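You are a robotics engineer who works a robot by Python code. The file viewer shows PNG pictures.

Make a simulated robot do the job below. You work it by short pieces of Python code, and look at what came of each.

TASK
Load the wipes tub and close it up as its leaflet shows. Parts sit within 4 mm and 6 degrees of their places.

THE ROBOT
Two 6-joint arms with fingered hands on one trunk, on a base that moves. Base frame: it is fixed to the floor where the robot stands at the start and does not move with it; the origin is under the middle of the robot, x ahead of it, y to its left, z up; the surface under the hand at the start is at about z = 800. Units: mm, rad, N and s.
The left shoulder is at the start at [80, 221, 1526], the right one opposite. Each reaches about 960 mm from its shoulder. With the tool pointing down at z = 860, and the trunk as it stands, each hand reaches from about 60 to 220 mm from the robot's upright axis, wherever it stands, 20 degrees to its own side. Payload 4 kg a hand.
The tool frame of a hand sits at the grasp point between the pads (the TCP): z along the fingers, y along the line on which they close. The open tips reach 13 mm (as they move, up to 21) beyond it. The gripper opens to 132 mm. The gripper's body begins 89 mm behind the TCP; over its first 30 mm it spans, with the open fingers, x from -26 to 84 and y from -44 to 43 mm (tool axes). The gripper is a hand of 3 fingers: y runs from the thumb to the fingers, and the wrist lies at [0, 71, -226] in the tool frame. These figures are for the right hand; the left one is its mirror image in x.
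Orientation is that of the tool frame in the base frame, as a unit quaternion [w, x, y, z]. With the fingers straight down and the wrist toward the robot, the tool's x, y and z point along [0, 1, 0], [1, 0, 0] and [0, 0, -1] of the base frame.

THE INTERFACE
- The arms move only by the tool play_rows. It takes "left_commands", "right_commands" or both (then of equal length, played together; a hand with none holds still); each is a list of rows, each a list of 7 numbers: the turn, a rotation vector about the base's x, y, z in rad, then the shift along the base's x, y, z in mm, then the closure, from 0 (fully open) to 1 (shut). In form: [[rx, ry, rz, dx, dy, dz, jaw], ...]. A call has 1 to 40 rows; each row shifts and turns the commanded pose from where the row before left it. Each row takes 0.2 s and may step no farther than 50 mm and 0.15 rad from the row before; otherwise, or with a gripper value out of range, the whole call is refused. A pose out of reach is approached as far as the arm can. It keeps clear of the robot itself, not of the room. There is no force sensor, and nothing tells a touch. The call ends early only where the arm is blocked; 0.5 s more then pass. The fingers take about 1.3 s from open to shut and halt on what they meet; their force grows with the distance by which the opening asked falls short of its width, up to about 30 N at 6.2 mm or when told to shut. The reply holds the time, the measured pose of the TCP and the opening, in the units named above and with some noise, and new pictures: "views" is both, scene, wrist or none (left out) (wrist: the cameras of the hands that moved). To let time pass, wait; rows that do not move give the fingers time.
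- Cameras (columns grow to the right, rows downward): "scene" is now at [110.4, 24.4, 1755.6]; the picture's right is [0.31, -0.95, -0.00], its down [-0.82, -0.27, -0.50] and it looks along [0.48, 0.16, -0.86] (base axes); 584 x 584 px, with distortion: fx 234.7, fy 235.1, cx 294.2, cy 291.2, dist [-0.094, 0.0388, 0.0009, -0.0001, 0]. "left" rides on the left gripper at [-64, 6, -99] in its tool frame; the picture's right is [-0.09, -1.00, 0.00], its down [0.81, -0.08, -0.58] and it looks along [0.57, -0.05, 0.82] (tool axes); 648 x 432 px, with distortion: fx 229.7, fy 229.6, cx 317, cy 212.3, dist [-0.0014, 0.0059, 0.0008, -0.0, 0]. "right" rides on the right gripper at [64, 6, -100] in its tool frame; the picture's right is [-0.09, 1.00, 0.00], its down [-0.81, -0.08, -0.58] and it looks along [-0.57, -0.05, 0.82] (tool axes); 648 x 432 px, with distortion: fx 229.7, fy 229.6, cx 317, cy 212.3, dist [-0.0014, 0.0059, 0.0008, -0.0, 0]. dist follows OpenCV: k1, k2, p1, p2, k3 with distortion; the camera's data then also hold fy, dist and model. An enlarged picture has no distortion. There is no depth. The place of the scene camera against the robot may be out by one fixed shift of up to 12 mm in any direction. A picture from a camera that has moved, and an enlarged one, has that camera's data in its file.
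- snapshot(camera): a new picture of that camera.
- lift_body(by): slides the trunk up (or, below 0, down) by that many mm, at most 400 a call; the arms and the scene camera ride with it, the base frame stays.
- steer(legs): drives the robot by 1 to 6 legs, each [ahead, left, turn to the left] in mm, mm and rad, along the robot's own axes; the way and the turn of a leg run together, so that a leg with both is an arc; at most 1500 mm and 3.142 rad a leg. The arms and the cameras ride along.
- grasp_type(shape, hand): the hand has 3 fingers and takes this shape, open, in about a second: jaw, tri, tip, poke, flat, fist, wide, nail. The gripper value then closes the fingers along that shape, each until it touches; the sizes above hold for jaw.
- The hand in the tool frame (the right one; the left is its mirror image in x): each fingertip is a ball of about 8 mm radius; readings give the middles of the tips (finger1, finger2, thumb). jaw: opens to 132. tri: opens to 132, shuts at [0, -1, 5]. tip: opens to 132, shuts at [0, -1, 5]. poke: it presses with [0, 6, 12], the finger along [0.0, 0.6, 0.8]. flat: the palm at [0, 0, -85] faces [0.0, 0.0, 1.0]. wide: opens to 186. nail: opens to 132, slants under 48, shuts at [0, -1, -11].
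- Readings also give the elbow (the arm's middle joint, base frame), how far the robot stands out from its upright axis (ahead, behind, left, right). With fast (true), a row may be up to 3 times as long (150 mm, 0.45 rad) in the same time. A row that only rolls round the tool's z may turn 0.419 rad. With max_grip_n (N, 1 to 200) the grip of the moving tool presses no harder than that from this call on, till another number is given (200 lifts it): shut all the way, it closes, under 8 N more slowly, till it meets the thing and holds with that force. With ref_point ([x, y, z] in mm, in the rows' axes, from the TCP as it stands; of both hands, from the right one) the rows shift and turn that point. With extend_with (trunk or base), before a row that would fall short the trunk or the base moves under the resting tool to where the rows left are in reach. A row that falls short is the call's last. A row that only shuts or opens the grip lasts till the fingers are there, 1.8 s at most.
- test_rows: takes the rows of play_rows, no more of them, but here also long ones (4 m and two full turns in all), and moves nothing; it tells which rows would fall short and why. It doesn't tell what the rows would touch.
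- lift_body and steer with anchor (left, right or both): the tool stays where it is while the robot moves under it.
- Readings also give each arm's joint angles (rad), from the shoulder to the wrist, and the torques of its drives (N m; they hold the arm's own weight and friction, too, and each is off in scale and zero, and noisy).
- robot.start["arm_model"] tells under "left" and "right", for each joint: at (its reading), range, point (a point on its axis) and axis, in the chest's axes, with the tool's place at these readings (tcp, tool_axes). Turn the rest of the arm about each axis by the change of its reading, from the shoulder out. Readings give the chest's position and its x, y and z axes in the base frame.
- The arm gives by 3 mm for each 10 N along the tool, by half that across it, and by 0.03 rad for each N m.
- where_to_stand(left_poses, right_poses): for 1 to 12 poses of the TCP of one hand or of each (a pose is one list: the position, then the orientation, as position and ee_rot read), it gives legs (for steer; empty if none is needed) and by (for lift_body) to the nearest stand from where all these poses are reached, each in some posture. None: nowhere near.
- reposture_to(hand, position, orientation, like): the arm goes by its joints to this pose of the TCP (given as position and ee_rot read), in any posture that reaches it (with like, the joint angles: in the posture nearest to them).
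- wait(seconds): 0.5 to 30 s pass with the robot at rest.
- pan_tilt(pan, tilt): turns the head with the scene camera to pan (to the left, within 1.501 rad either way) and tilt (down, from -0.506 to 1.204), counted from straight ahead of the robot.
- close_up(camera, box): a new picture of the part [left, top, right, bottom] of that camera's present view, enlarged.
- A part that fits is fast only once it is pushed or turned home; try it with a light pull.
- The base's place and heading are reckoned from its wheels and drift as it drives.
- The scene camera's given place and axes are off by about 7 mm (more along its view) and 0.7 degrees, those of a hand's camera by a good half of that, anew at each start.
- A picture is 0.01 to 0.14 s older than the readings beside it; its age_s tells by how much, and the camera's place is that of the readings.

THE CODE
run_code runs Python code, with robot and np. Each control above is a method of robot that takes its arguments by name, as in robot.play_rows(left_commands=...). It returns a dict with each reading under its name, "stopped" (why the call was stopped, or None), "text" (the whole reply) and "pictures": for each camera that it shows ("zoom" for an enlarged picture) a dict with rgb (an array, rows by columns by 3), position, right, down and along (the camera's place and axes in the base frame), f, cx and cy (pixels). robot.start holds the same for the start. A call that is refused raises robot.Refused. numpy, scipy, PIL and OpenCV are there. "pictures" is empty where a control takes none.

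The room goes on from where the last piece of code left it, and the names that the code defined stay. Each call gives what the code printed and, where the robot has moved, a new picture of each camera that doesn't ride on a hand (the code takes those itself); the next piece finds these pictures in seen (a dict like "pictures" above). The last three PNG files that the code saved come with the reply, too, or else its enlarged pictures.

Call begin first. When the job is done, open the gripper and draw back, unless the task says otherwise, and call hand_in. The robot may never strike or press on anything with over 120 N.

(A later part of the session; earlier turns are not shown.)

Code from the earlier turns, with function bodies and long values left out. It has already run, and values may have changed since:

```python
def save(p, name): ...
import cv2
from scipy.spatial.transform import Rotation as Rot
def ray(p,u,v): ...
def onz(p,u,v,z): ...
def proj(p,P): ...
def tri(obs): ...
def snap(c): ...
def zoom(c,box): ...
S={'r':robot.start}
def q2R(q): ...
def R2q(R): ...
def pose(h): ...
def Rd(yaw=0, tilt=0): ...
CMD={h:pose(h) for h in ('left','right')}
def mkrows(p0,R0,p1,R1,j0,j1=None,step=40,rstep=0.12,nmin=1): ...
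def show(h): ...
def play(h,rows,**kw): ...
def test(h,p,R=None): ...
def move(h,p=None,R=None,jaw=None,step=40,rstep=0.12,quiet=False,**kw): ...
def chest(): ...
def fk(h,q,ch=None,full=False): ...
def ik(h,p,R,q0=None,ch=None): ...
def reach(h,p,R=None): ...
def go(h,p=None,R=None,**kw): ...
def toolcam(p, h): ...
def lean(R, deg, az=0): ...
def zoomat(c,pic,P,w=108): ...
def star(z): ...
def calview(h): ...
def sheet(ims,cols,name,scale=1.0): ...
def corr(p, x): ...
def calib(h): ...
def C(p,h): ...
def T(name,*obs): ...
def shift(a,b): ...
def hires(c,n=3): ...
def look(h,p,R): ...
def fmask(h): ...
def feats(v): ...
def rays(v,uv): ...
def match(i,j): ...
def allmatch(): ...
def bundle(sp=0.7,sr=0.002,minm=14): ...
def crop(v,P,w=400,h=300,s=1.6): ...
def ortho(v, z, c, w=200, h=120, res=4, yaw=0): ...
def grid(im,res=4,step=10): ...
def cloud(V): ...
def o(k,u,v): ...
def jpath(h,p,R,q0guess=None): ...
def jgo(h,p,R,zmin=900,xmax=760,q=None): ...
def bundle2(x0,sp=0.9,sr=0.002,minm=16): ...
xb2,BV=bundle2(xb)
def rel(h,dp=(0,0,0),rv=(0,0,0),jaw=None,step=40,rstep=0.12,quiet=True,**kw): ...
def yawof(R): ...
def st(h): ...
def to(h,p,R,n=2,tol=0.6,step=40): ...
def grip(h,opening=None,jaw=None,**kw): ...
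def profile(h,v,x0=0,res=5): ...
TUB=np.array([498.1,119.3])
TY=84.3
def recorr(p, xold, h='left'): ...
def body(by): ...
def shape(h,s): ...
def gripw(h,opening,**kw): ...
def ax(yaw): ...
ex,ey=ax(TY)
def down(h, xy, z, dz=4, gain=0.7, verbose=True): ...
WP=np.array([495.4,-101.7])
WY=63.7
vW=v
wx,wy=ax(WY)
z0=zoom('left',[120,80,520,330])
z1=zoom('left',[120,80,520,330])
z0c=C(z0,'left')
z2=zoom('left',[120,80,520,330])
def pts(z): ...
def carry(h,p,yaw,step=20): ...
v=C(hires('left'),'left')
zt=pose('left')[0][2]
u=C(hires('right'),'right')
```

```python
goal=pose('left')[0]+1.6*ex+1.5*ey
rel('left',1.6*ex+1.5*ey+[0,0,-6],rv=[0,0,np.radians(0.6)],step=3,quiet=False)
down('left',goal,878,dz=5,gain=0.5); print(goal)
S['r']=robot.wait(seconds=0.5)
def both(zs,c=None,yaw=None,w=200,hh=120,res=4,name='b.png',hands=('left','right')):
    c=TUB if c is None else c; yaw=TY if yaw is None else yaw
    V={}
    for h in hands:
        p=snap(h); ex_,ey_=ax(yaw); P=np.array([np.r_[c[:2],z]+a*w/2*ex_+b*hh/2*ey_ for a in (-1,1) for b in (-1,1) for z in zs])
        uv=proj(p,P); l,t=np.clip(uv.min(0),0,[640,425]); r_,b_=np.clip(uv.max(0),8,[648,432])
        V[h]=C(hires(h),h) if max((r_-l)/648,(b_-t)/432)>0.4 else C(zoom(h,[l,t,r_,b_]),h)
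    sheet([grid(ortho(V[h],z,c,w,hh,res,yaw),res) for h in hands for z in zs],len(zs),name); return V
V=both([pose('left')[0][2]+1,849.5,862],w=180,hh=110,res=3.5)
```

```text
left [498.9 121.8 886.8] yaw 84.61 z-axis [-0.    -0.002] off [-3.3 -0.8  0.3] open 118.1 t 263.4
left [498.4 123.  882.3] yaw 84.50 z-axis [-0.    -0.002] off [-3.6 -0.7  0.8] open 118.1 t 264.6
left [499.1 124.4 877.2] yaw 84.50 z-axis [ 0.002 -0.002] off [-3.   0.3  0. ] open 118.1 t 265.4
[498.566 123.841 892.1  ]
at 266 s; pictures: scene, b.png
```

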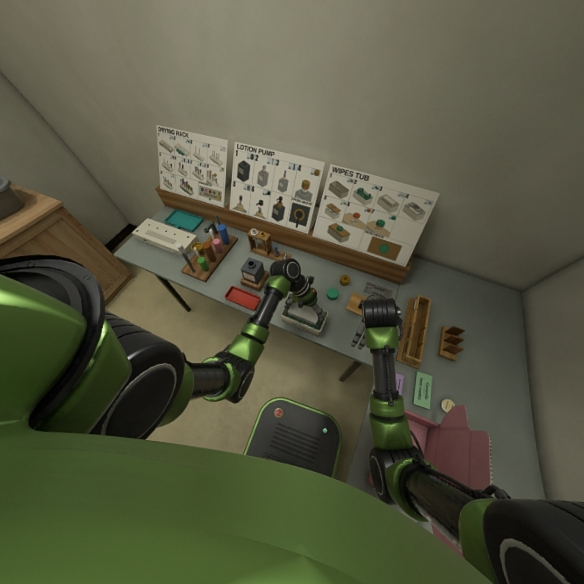

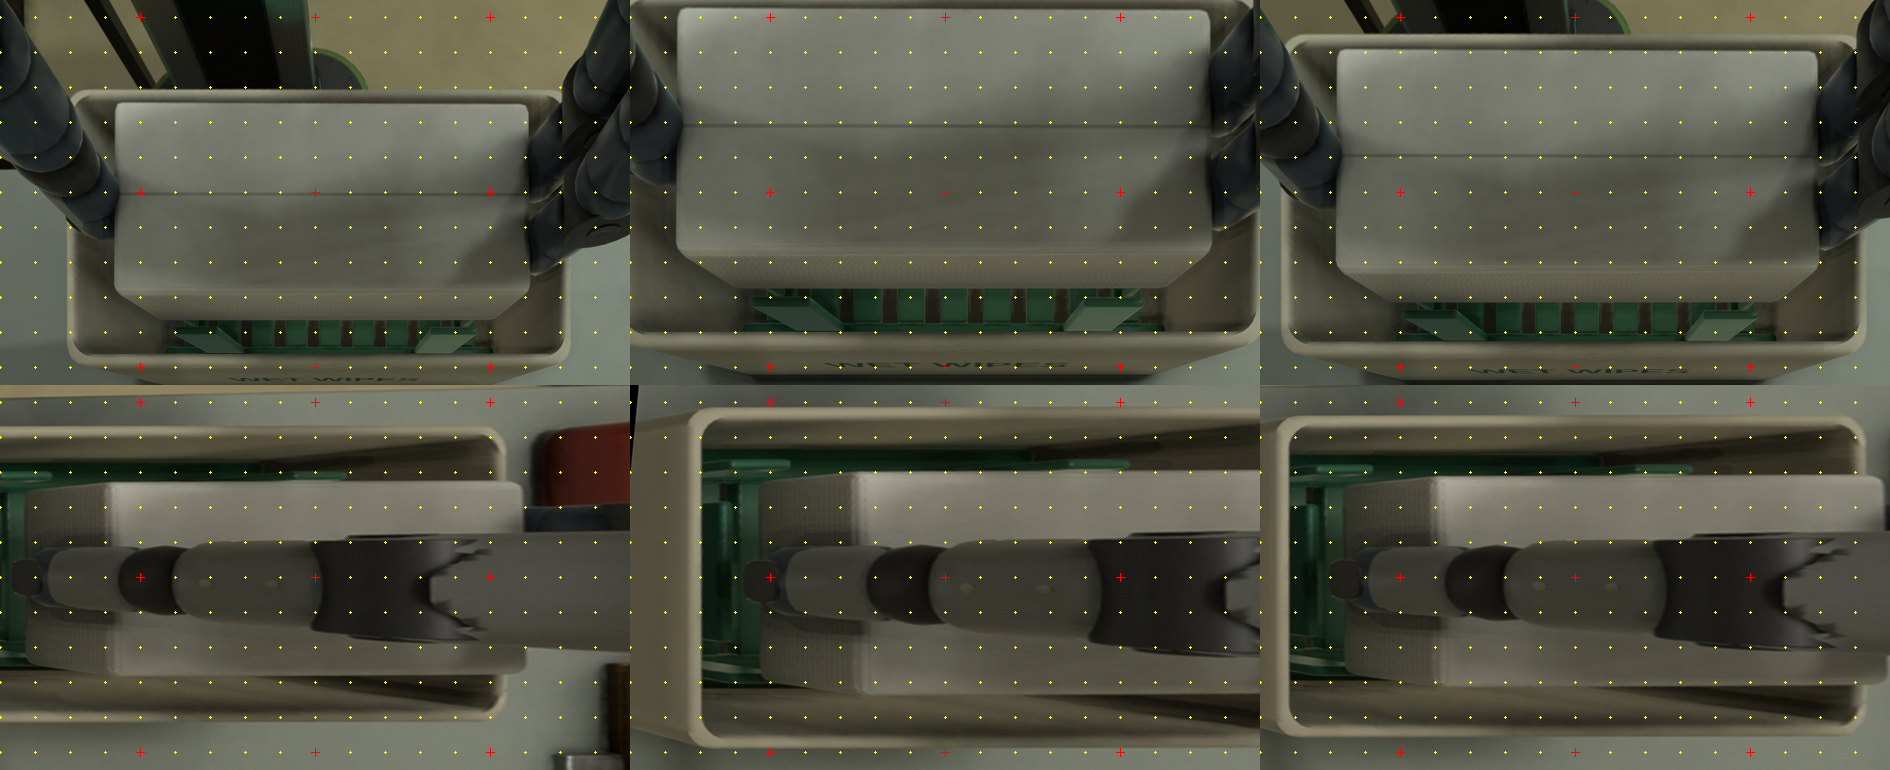

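```python
rel('left',-1.4*ex+1.2*ey+[0,0,-2],quiet=False)
rel('left',[0,0,-10],step=2,quiet=False); print(S['r']['left_fingertips'])
S['r']=robot.wait(seconds=0.5); st('left')
V=both([pose('left')[0][2]+1,849.5,862],w=180,hh=110,res=3.5)
save(zoomat('right',snap('right'),[493,60,855],70),'a.png')
```

```text
left [497.2 123.6 874.5] yaw 84.50 z-axis [ 0.002 -0.002] off [-3.6  0.8 -0.7] open 118.1 t 266.5
left [498.7 122.5 865.4] yaw 84.50 z-axis [-0.    -0.002] off [-2.1 -0.3  0.2] open 119.5 t 267.9
[[-11.4, 62.3, 6.5], [11.8, 63.3, 5.9], [-0.7, -70.7, 3.9]]
left [498.6 122.6 865.4] yaw 84.50 z-axis [ 0.002 -0.   ] off [-2.2 -0.2  0.2] open 119.5 t 268.4
at 268 s; pictures: scene, b.png, a.png
```

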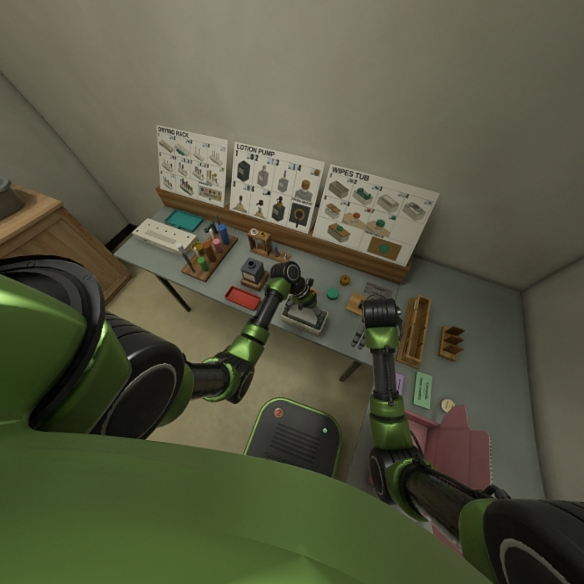

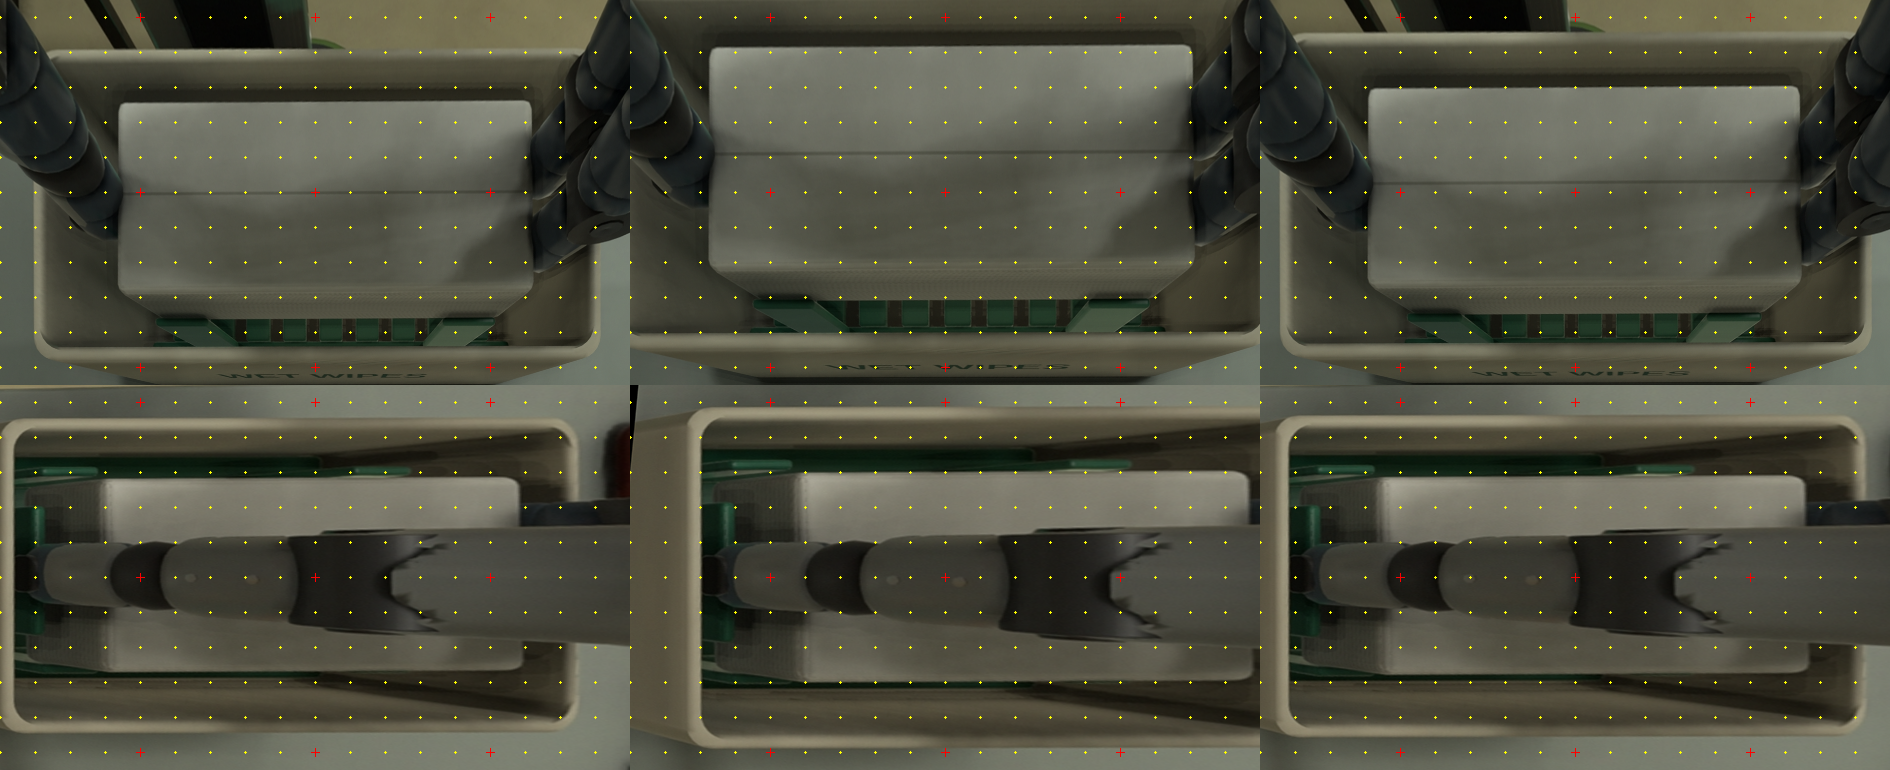

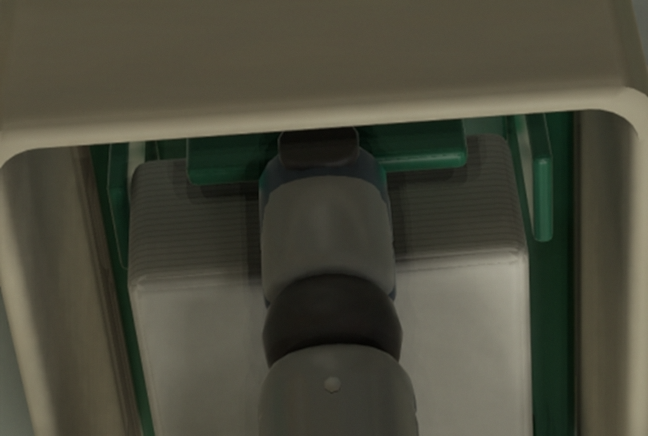

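```python
rel('left',-2.0*ex+[0,0,-3],step=1.5,quiet=False); print(S['r']['left_fingertips'])
S['r']=robot.wait(seconds=0.5)
V=both([pose('left')[0][2]+1,849.5,862],w=180,hh=110,res=3.5,hands=('left',))
```

```text
left [498.3 122.7 864.7] yaw 84.61 z-axis [ 0.002 -0.   ] off [-2.3  1.9  2.5] open 119.6 t 269.2
[[-11.4, 62.3, 6.5], [11.8, 63.3, 5.9], [-0.7, -70.7, 3.9]]
at 270 s; pictures: scene, b.png
```

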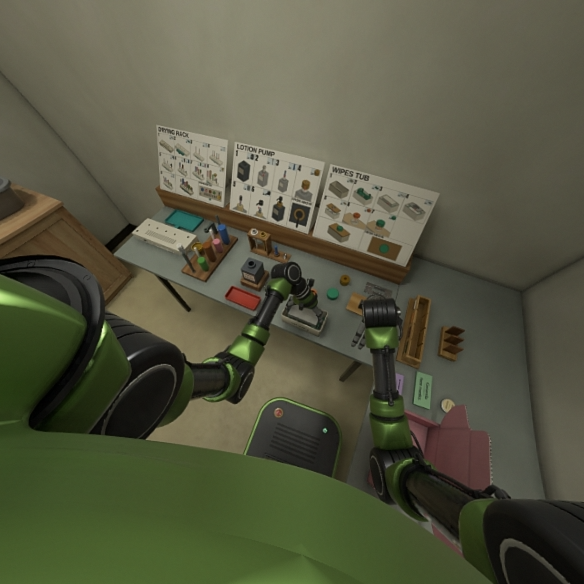

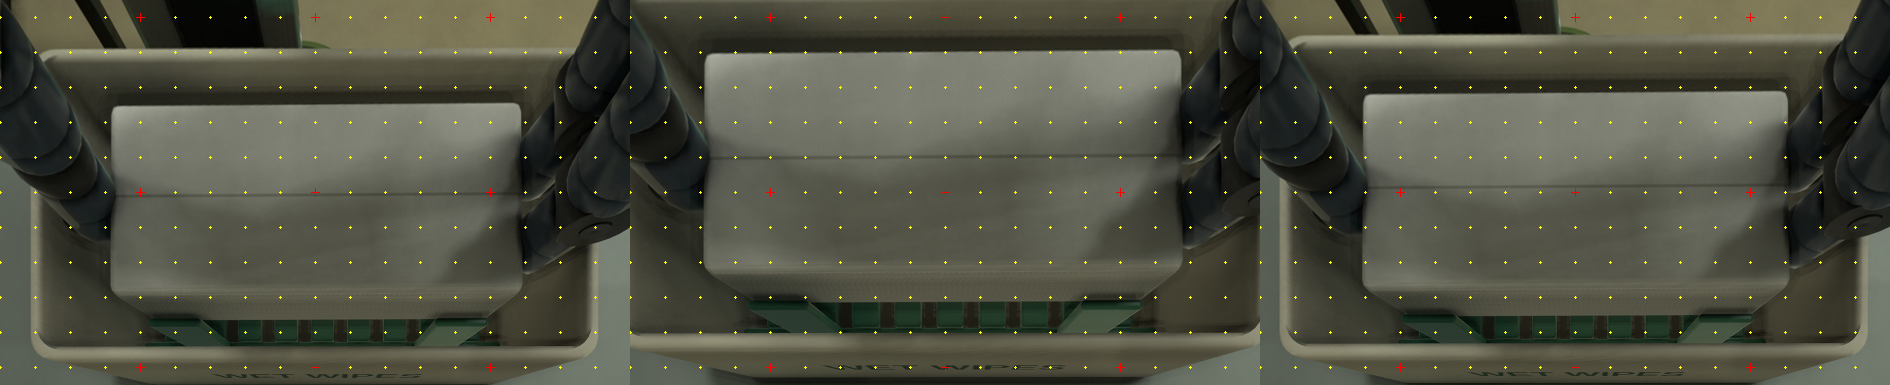

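```python
rel('left',[0,0,1.0])
grip('left',125)
rel('left',[0,0,60],step=8,quiet=False)
S['r']=robot.wait(seconds=0.5)
V=both([835,849.5,862],w=180,hh=110,res=3.5)
save(dict(rgb=V['left']['rgb'][100:1000,200:1700]),'a.png')
```

```text
jaw 0.052 open 122.7 [[-12.3, 66.5, 6.3], [12.6, 66.2, 6.1], [-0.1, -71.1, 4.5]]
left [496.9 121.7 923.8] yaw 84.50 z-axis [ 0.002 -0.   ] off [-3.7  0.9  0.6] open 126.1 t 273.2
at 274 s; pictures: scene, b.png, a.png
```

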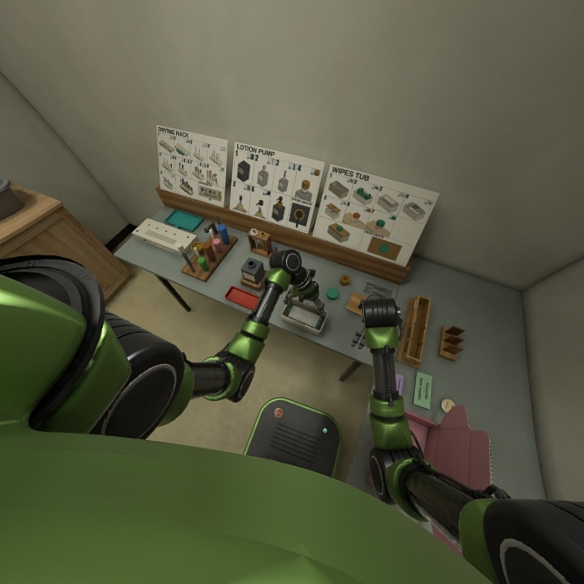

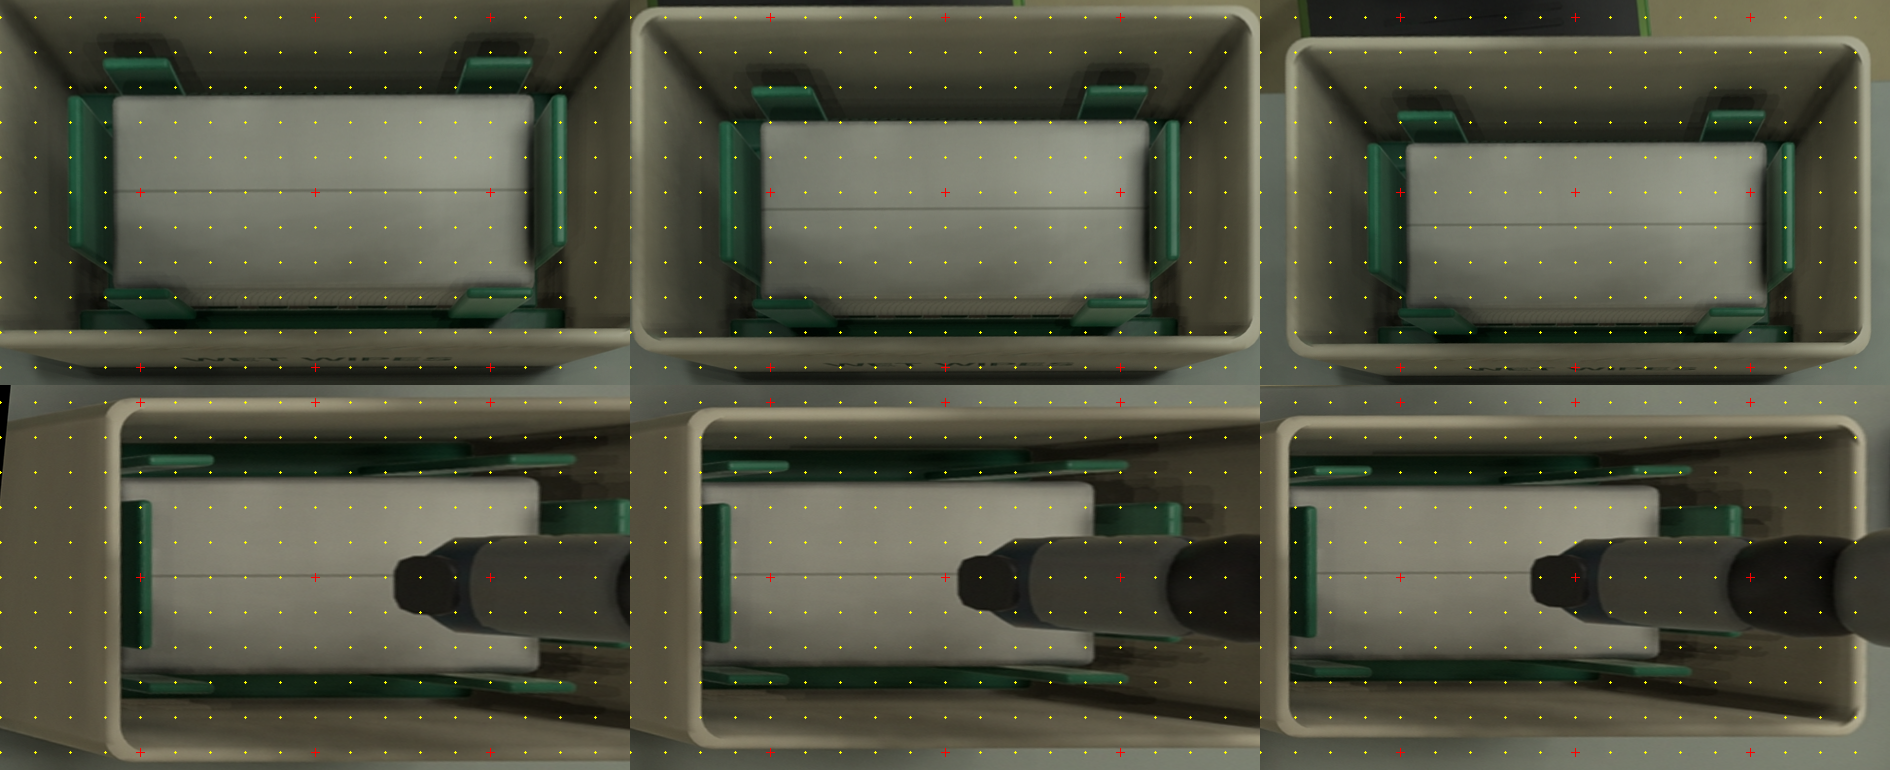

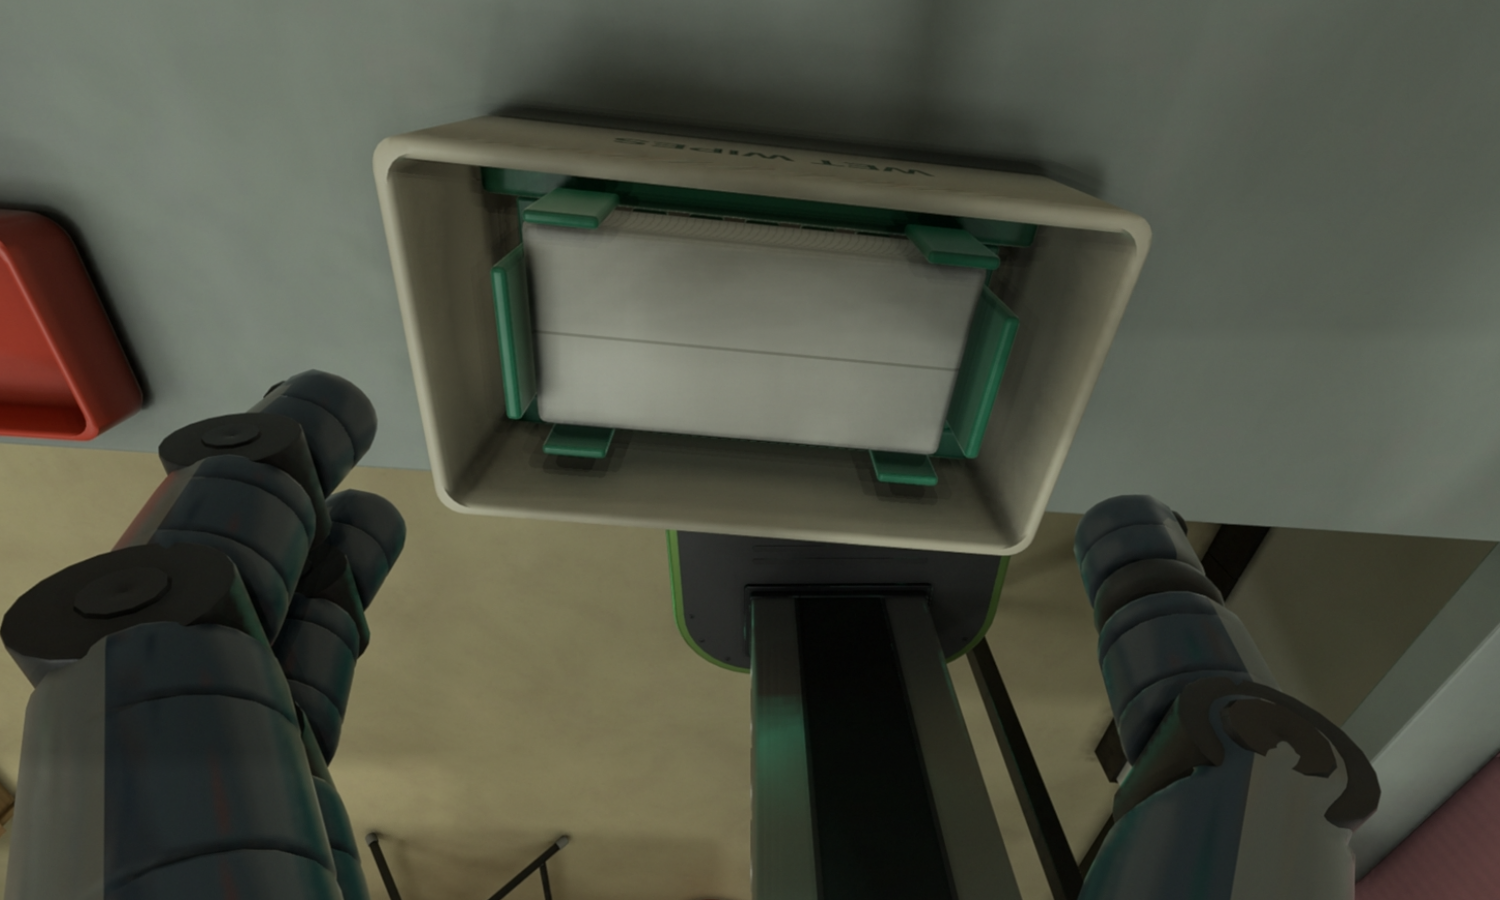

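```python
PL=np.array([737,-155.])
ks=(9,12,13,15,16,18)
sheet([grid(ortho(BV[k],802,PL,150,80,5,84),5) for k in ks],2,'a.png')
cs=[crop(BV[k],[*PL,805],440,300,1.6) for k in (9,13,15,16)]
sheet([c['rgb'] for c in cs],2,'b.png')
```

```text
at 274 s; pictures: a.png, b.png
```

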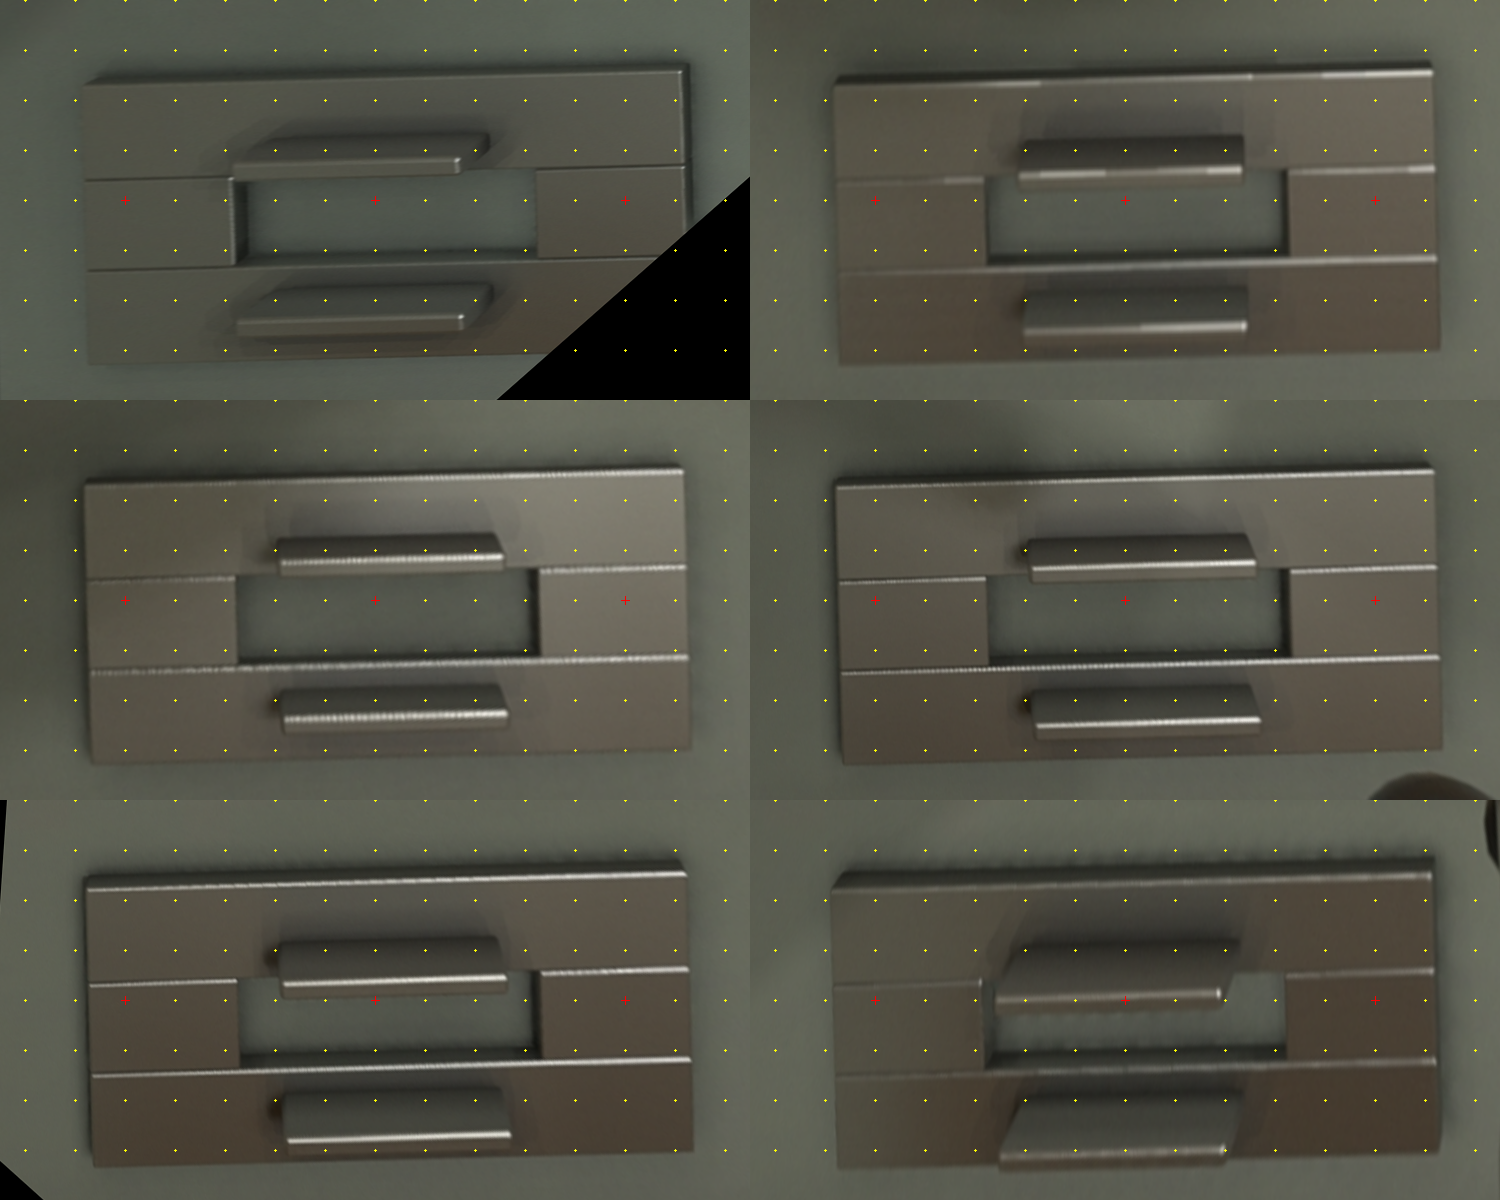

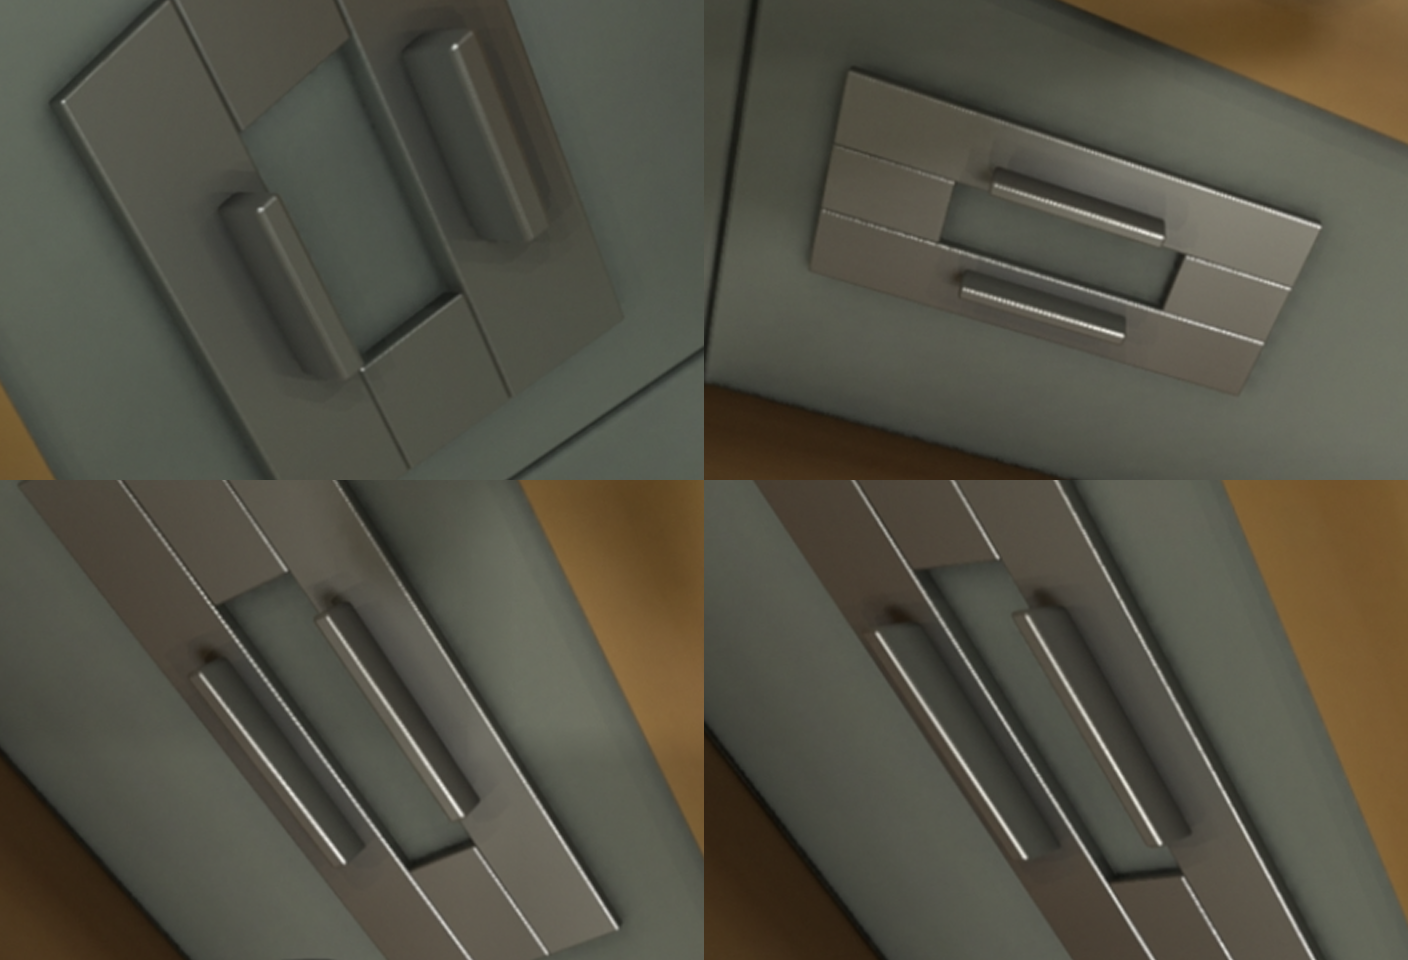

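```python
PL=np.array([740.7,-152.9]); PY=85.4
c0,C0=chest(); print(c0)
for dz in (0,-40,-80,-120):
    for p,yw in [([*PL,812],175.4),([*PL,930],175.4),([*TUB,850],174.3),([*TUB,940],174.3),([637,-121.7,810],172.5)]:
        print(dz,p,*ik('right',np.array(p,float),Rd(yw),[-0.1,.6,0,1,-0.3,-1,-2.6],(c0+[0,0,dz],C0)))
```

```text
[   2.6    0.1 1466.2]
0 [np.float64(740.7), np.float64(-152.9), 812] [-0.123  0.837  0.     0.211 -0.376 -0.351 -2.631] 12.313317171272057
0 [np.float64(740.7), np.float64(-152.9), 930] [-0.124  0.643  0.     0.937 -0.167 -0.901 -2.88 ] 5.859285502108464e-13
0 [np.float64(498.1), np.float64(119.3), 850] [-0.781  0.315  0.     1.229 -0.579 -1.128 -2.12 ] 3.228085657724633e-13
0 [np.float64(498.1), np.float64(119.3), 940] [-0.781  0.314  0.     1.493 -0.531 -1.352 -2.266] 5.4256152111010985e-05
0 [637, -121.7, 810] [-0.218  0.37   0.     1.029 -0.324 -0.76  -2.63 ] 1.7971534795456697e-12
-40 [np.float64(740.7), np.float64(-152.9), 812] [-0.124  0.753  0.     0.501 -0.239 -0.582 -2.783] 0.0019288629427245887
-40 [np.float64(740.7), np.float64(-152.9), 930] [-0.124  0.637  0.     1.064 -0.153 -1.02  -2.904] 1.6077746776921858e-13
-40 [np.float64(498.1), np.float64(119.3), 850] [-0.781  0.306  0.     1.359 -0.552 -1.23  -2.19 ] 3.7945909306298203e-13
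-40 [np.float64(498.1), np.float64(119.3), 940] [-0.781  0.334  0.     1.582 -0.522 -1.446 -2.322] 3.7084613355488866e-13
-40 [637, -121.7, 810] [-0.218  0.341  0.     1.191 -0.287 -0.887 -2.685] 7.36774916095767e-13
-80 [np.float64(740.7), np.float64(-152.9), 812] [-0.124  0.671  0.     0.776 -0.188 -0.77  -2.849] 1.0448061612703926e-11
-80 [np.float64(740.7), np.float64(-152.9), 930] [-0.124  0.648  0.     1.162 -0.144 -1.128 -2.922] 2.3437142008433856e-13
-80 [np.float64(498.1), np.float64(119.3), 850] [-0.781  0.311  0.     1.468 -0.535 -1.328 -2.252] 0.0009504764576664028
-80 [np.float64(498.1), np.float64(119.3), 940] [-0.781  0.365  0.     1.658 -0.517 -1.538 -2.375] 3.5612299842971617e-13
-80 [637, -121.7, 810] [-0.218  0.33   0.     1.324 -0.263 -1.004 -2.726] 3.1467658781707416e-12
-120 [np.float64(740.7), np.float64(-152.9), 812] [-0.124  0.642  0.     0.944 -0.166 -0.908 -2.882] 5.859285502108464e-13
-120 [np.float64(740.7), np.float64(-152.9), 930] [-0.124  0.67   0.     1.24  -0.138 -1.228 -2.937] 2.842170943040401e-14
-120 [np.float64(498.1), np.float64(119.3), 850] [-0.781  0.328  0.     1.561 -0.523 -1.423 -2.308] 1.9328852131274408e-13
-120 [np.float64(498.1), np.float64(119.3), 940] [-0.78   0.406  0.     1.72  -0.518 -1.628 -2.426] 2.382173337059642e-13
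-120 [637, -121.7, 810] [-0.218  0.334  0.     1.435 -0.247 -1.115 -2.759] 4.9182698545532695e-12
at 274 s; pictures: none, as the robot has not moved
```

```python
T('ledge foot',(BV[12],250*3,258*3),(BV[13],(872-648)*3,213*3),(BV[15],63*3,(515-432)*3))
print('foot line',onz(BV[12],420*3,255*3,800))
T('ledge top',(BV[12],226*3,330*3),(BV[14],(1340-1296)*3,322*3))
go('left',[500,300,975],Rd(160))
body(-70)
grip('right',56)
go('right',[700,-150,900],Rd(175.4))
to('right',[*PL,870],Rd(175.4))
S['r']=robot.wait(seconds=0.5)
V=both([802.5,812.5],c=PL,yaw=PY,w=150,hh=80,res=5,hands=('right',))
save(snap('right'),'a.png')
```

```text
ledge foot [ 812.682 -241.692  796.645] [1.8, 2.13, 3.88]
foot line [827.621  23.761 800.   ]
ledge top [ 771.486 -219.977  935.433] [1.64, 1.64]
left pos [496.3 301.1 974.1] err [-3.7  1.1 -0.9] rerr [-0.3  0.1 -0. ] open 126.1 t 276.5 stopped None
None [3.2, 0.4, 1399.7]
left [496.1 300.5 975.7] yaw 160.05 z-axis [-0.002 -0.004] off [-3.9  0.5  0.7] open 126.1 t 278.1
right [474.1 -95.5 968. ] yaw 174.09 z-axis [ 0.001 -0.002] off [-3.9 -0.5  3. ] open 131.8 t 278.1
jaw 0.575 open 55.7 [[12.0, 36.1, 5.3], [-12.0, 34.9, 4.7], [0.7, -37.5, 4.6]]
right pos [ 696.  -152.4  900.8] err [-4.  -2.4  0.8] rerr [ 0.   0.3 -0.3] open 56.0 t 282.5 stopped None
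right [ 739.3 -153.   872.1] yaw 175.63 z-axis [0. 0.] off [-5.3 -1.3  2.6] open 56.0 t 285.5
at 286 s; pictures: scene, b.png, a.png
```

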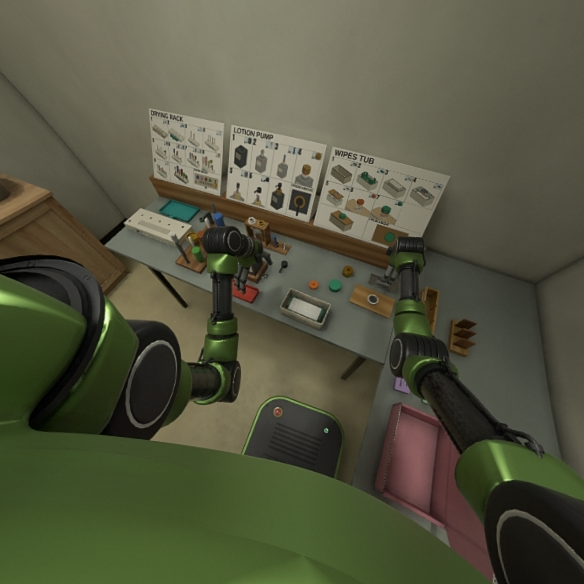

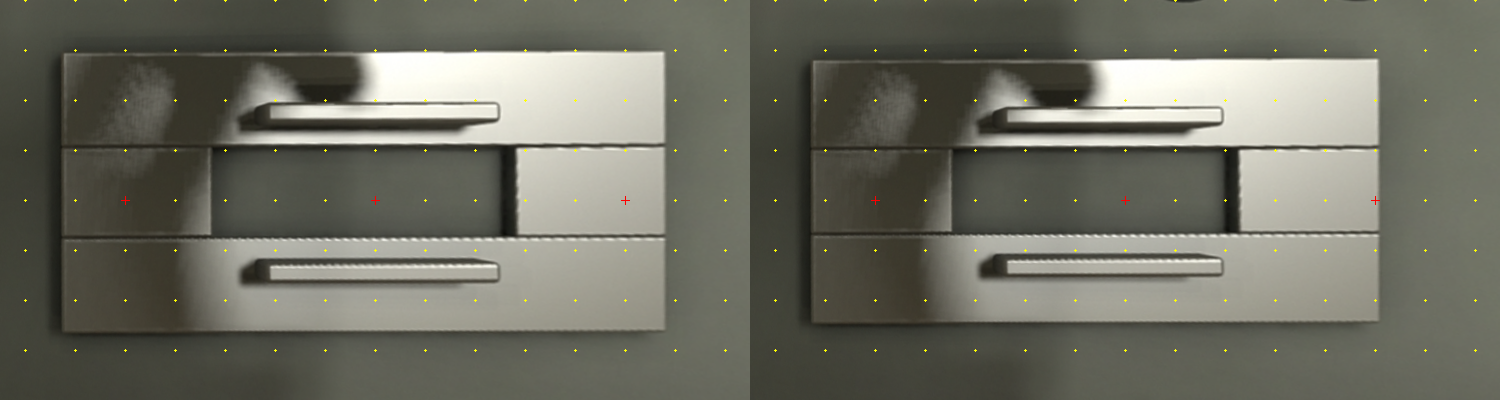

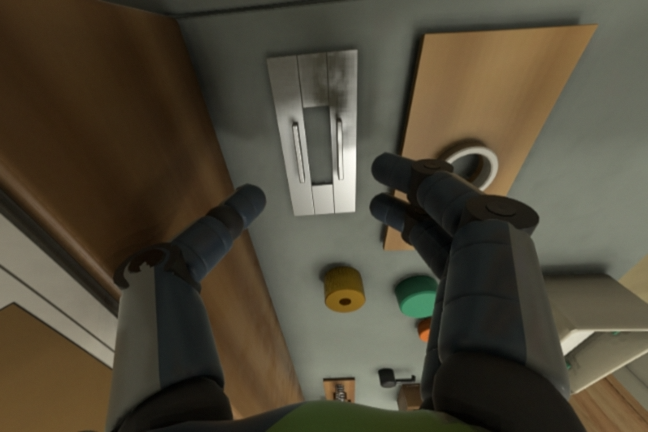

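```python
vP=V['right']
def plane(v,a,b):
    o,d1=ray(v,*a);_,d2=ray(v,*b); n=np.cross(d1,d2); n/=np.linalg.norm(n); return n,n@o
def line2(p1,p2,y):
    A=np.array([p1[0],p2[0],[0,1,0]]); return np.linalg.solve(A,[p1[1],p2[1],y])
sheet([vP['rgb'][:,:1000],BV[12]['rgb'][:,500:1500]],2,'a.png')
print('foot',onz(vP,178*3,18*3,800),onz(vP,303*3,398*3,800))
```

```text
foot [ 806.631 -244.082  800.   ] [860.504 385.274 800.   ]
at 286 s; pictures: a.png
```

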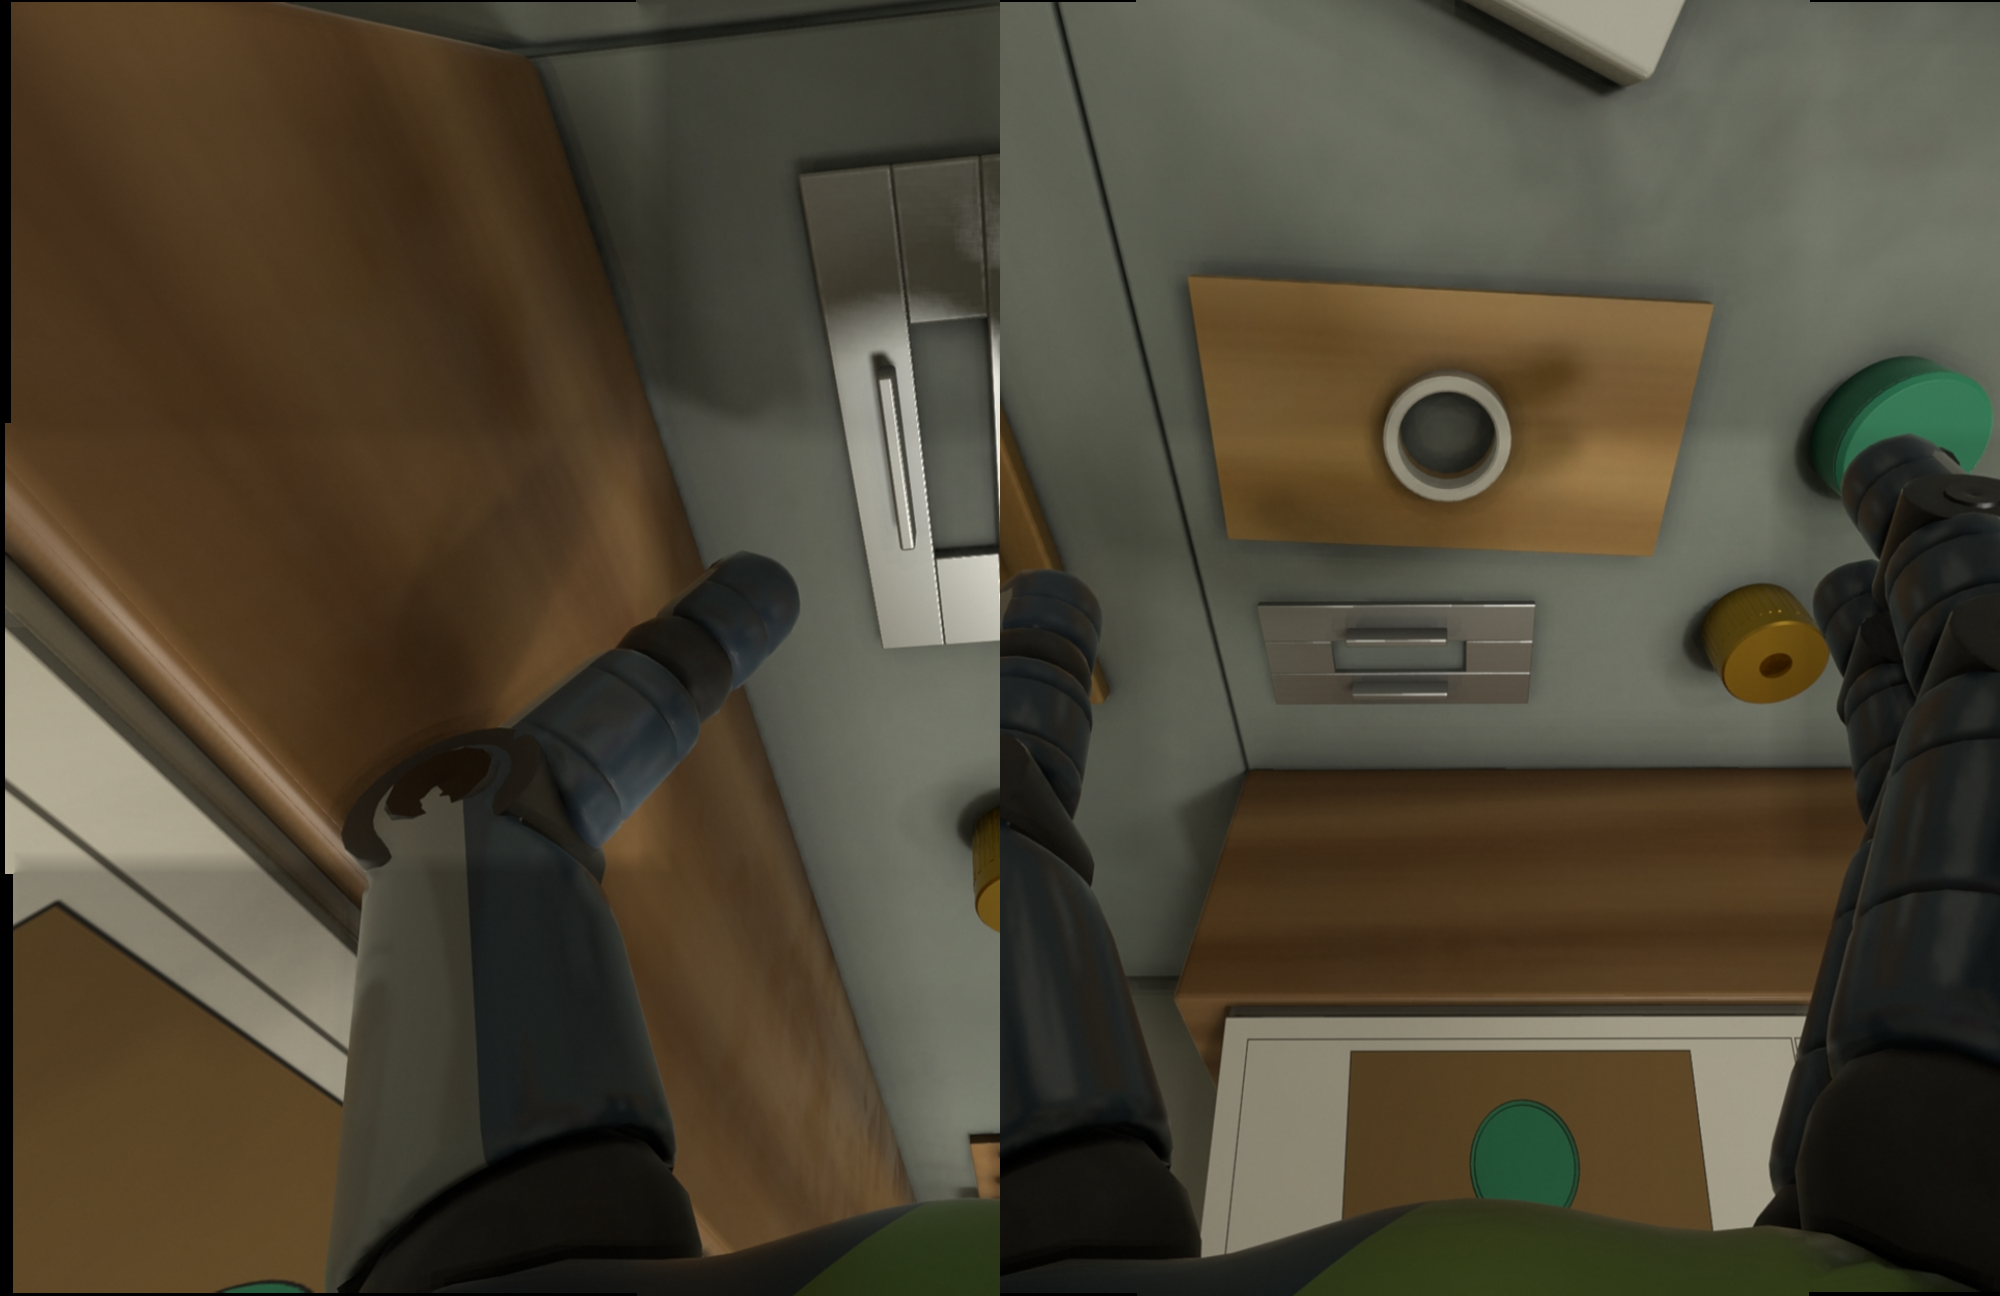

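```python
p1=plane(vP,(10,475),(335,835)); p2=plane(BV[12],(1200-1000+500,996),(1790-1000+500,998))
print('top edge',line2(p1,p2,-160))
print('foot',np.interp(-160,[-244,385],[806.6,860.5]), onz(vP,540,65,800),onz(vP,690,520,800))
p,R=pose('right'); print(p+R.apply([0,-65,-48]))
```

```text
top edge [ 816.525 -160.     917.139]
foot 813.7980922098569 [ 806.318 -242.389  800.   ] [ 814.234 -146.621  800.   ]
[ 804.511 -157.757  920.2  ]
at 286 s; pictures: none, as the robot has not moved
```

```python
PL=np.array([738.8,-155.1])
grip('right',45)
down('right',PL,822,dz=12)
for i in range(3):
    pm,_=pose('right'); rel('right',np.r_[0.5*(PL-pm[:2]),-2.2],quiet=False); print(S['r']['right_fingertips'],S['r']['right_joint torques'])
z0=zoom('right',[200,110,440,270])
pl=snap('left'); zl=zoomat('left',pl,[*PL,815],50)
sheet([z0['rgb'],zl['rgb']],2,'a.png')
```

```text
jaw 0.659 open 43.7 [[11.1, 30.1, 6.1], [-12.5, 29.8, 5.8], [0.8, -30.8, 4.1]]
right [ 739.8 -154.7  859.8] yaw 175.63 z-axis [0. 0.] off [-4.2 -1.4  2.3] open 44.0 t 288.1
right [ 740.  -154.5  846.2] yaw 175.63 z-axis [0. 0.] off [-3.3 -0.9  0.7] open 44.0 t 289.1
right [ 740.7 -155.   837.4] yaw 175.63 z-axis [0. 0.] off [-1.7 -1.   3.9] open 44.0 t 290.2
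right [ 737.7 -153.9  824.9] yaw 175.63 z-axis [0. 0.] off [-3.4  0.2  3.4] open 44.0 t 291.3
right [ 737.6 -154.2  820.7] yaw 175.63 z-axis [0. 0.] off [-4.3  0.7  2.1] open 44.0 t 291.8
right [ 737.8 -156.   819.4] yaw 175.63 z-axis [0. 0.] off [-4.7 -0.6  3. ] open 44.0 t 292.3
[[12.2, 29.3, 4.8], [-12.5, 29.8, 5.8], [0.8, -30.8, 4.1]] [-0.17, 21.3, 1.55, 8.47, -0.22, 0.56, -0.01]
right [ 738.8 -154.   816.5] yaw 175.63 z-axis [0. 0.] off [-4.2  0.9  2.3] open 44.3 t 293.0
[[12.0, 30.9, 5.3], [-12.5, 29.8, 5.8], [0.8, -30.8, 4.1]] [0.36, 20.73, 1.16, 8.87, -0.13, 0.44, -0.04]
right [ 739.1 -153.3  816.7] yaw 175.63 z-axis [0. 0.] off [-3.9  2.2  4.7] open 44.1 t 293.5
[[12.1, 30.1, 5.4], [-12.5, 29.8, 5.8], [0.8, -30.8, 4.1]] [0.1, 19.6, 1.34, 7.25, -0.19, 0.33, 0.0]
at 294 s; pictures: scene, a.png
```

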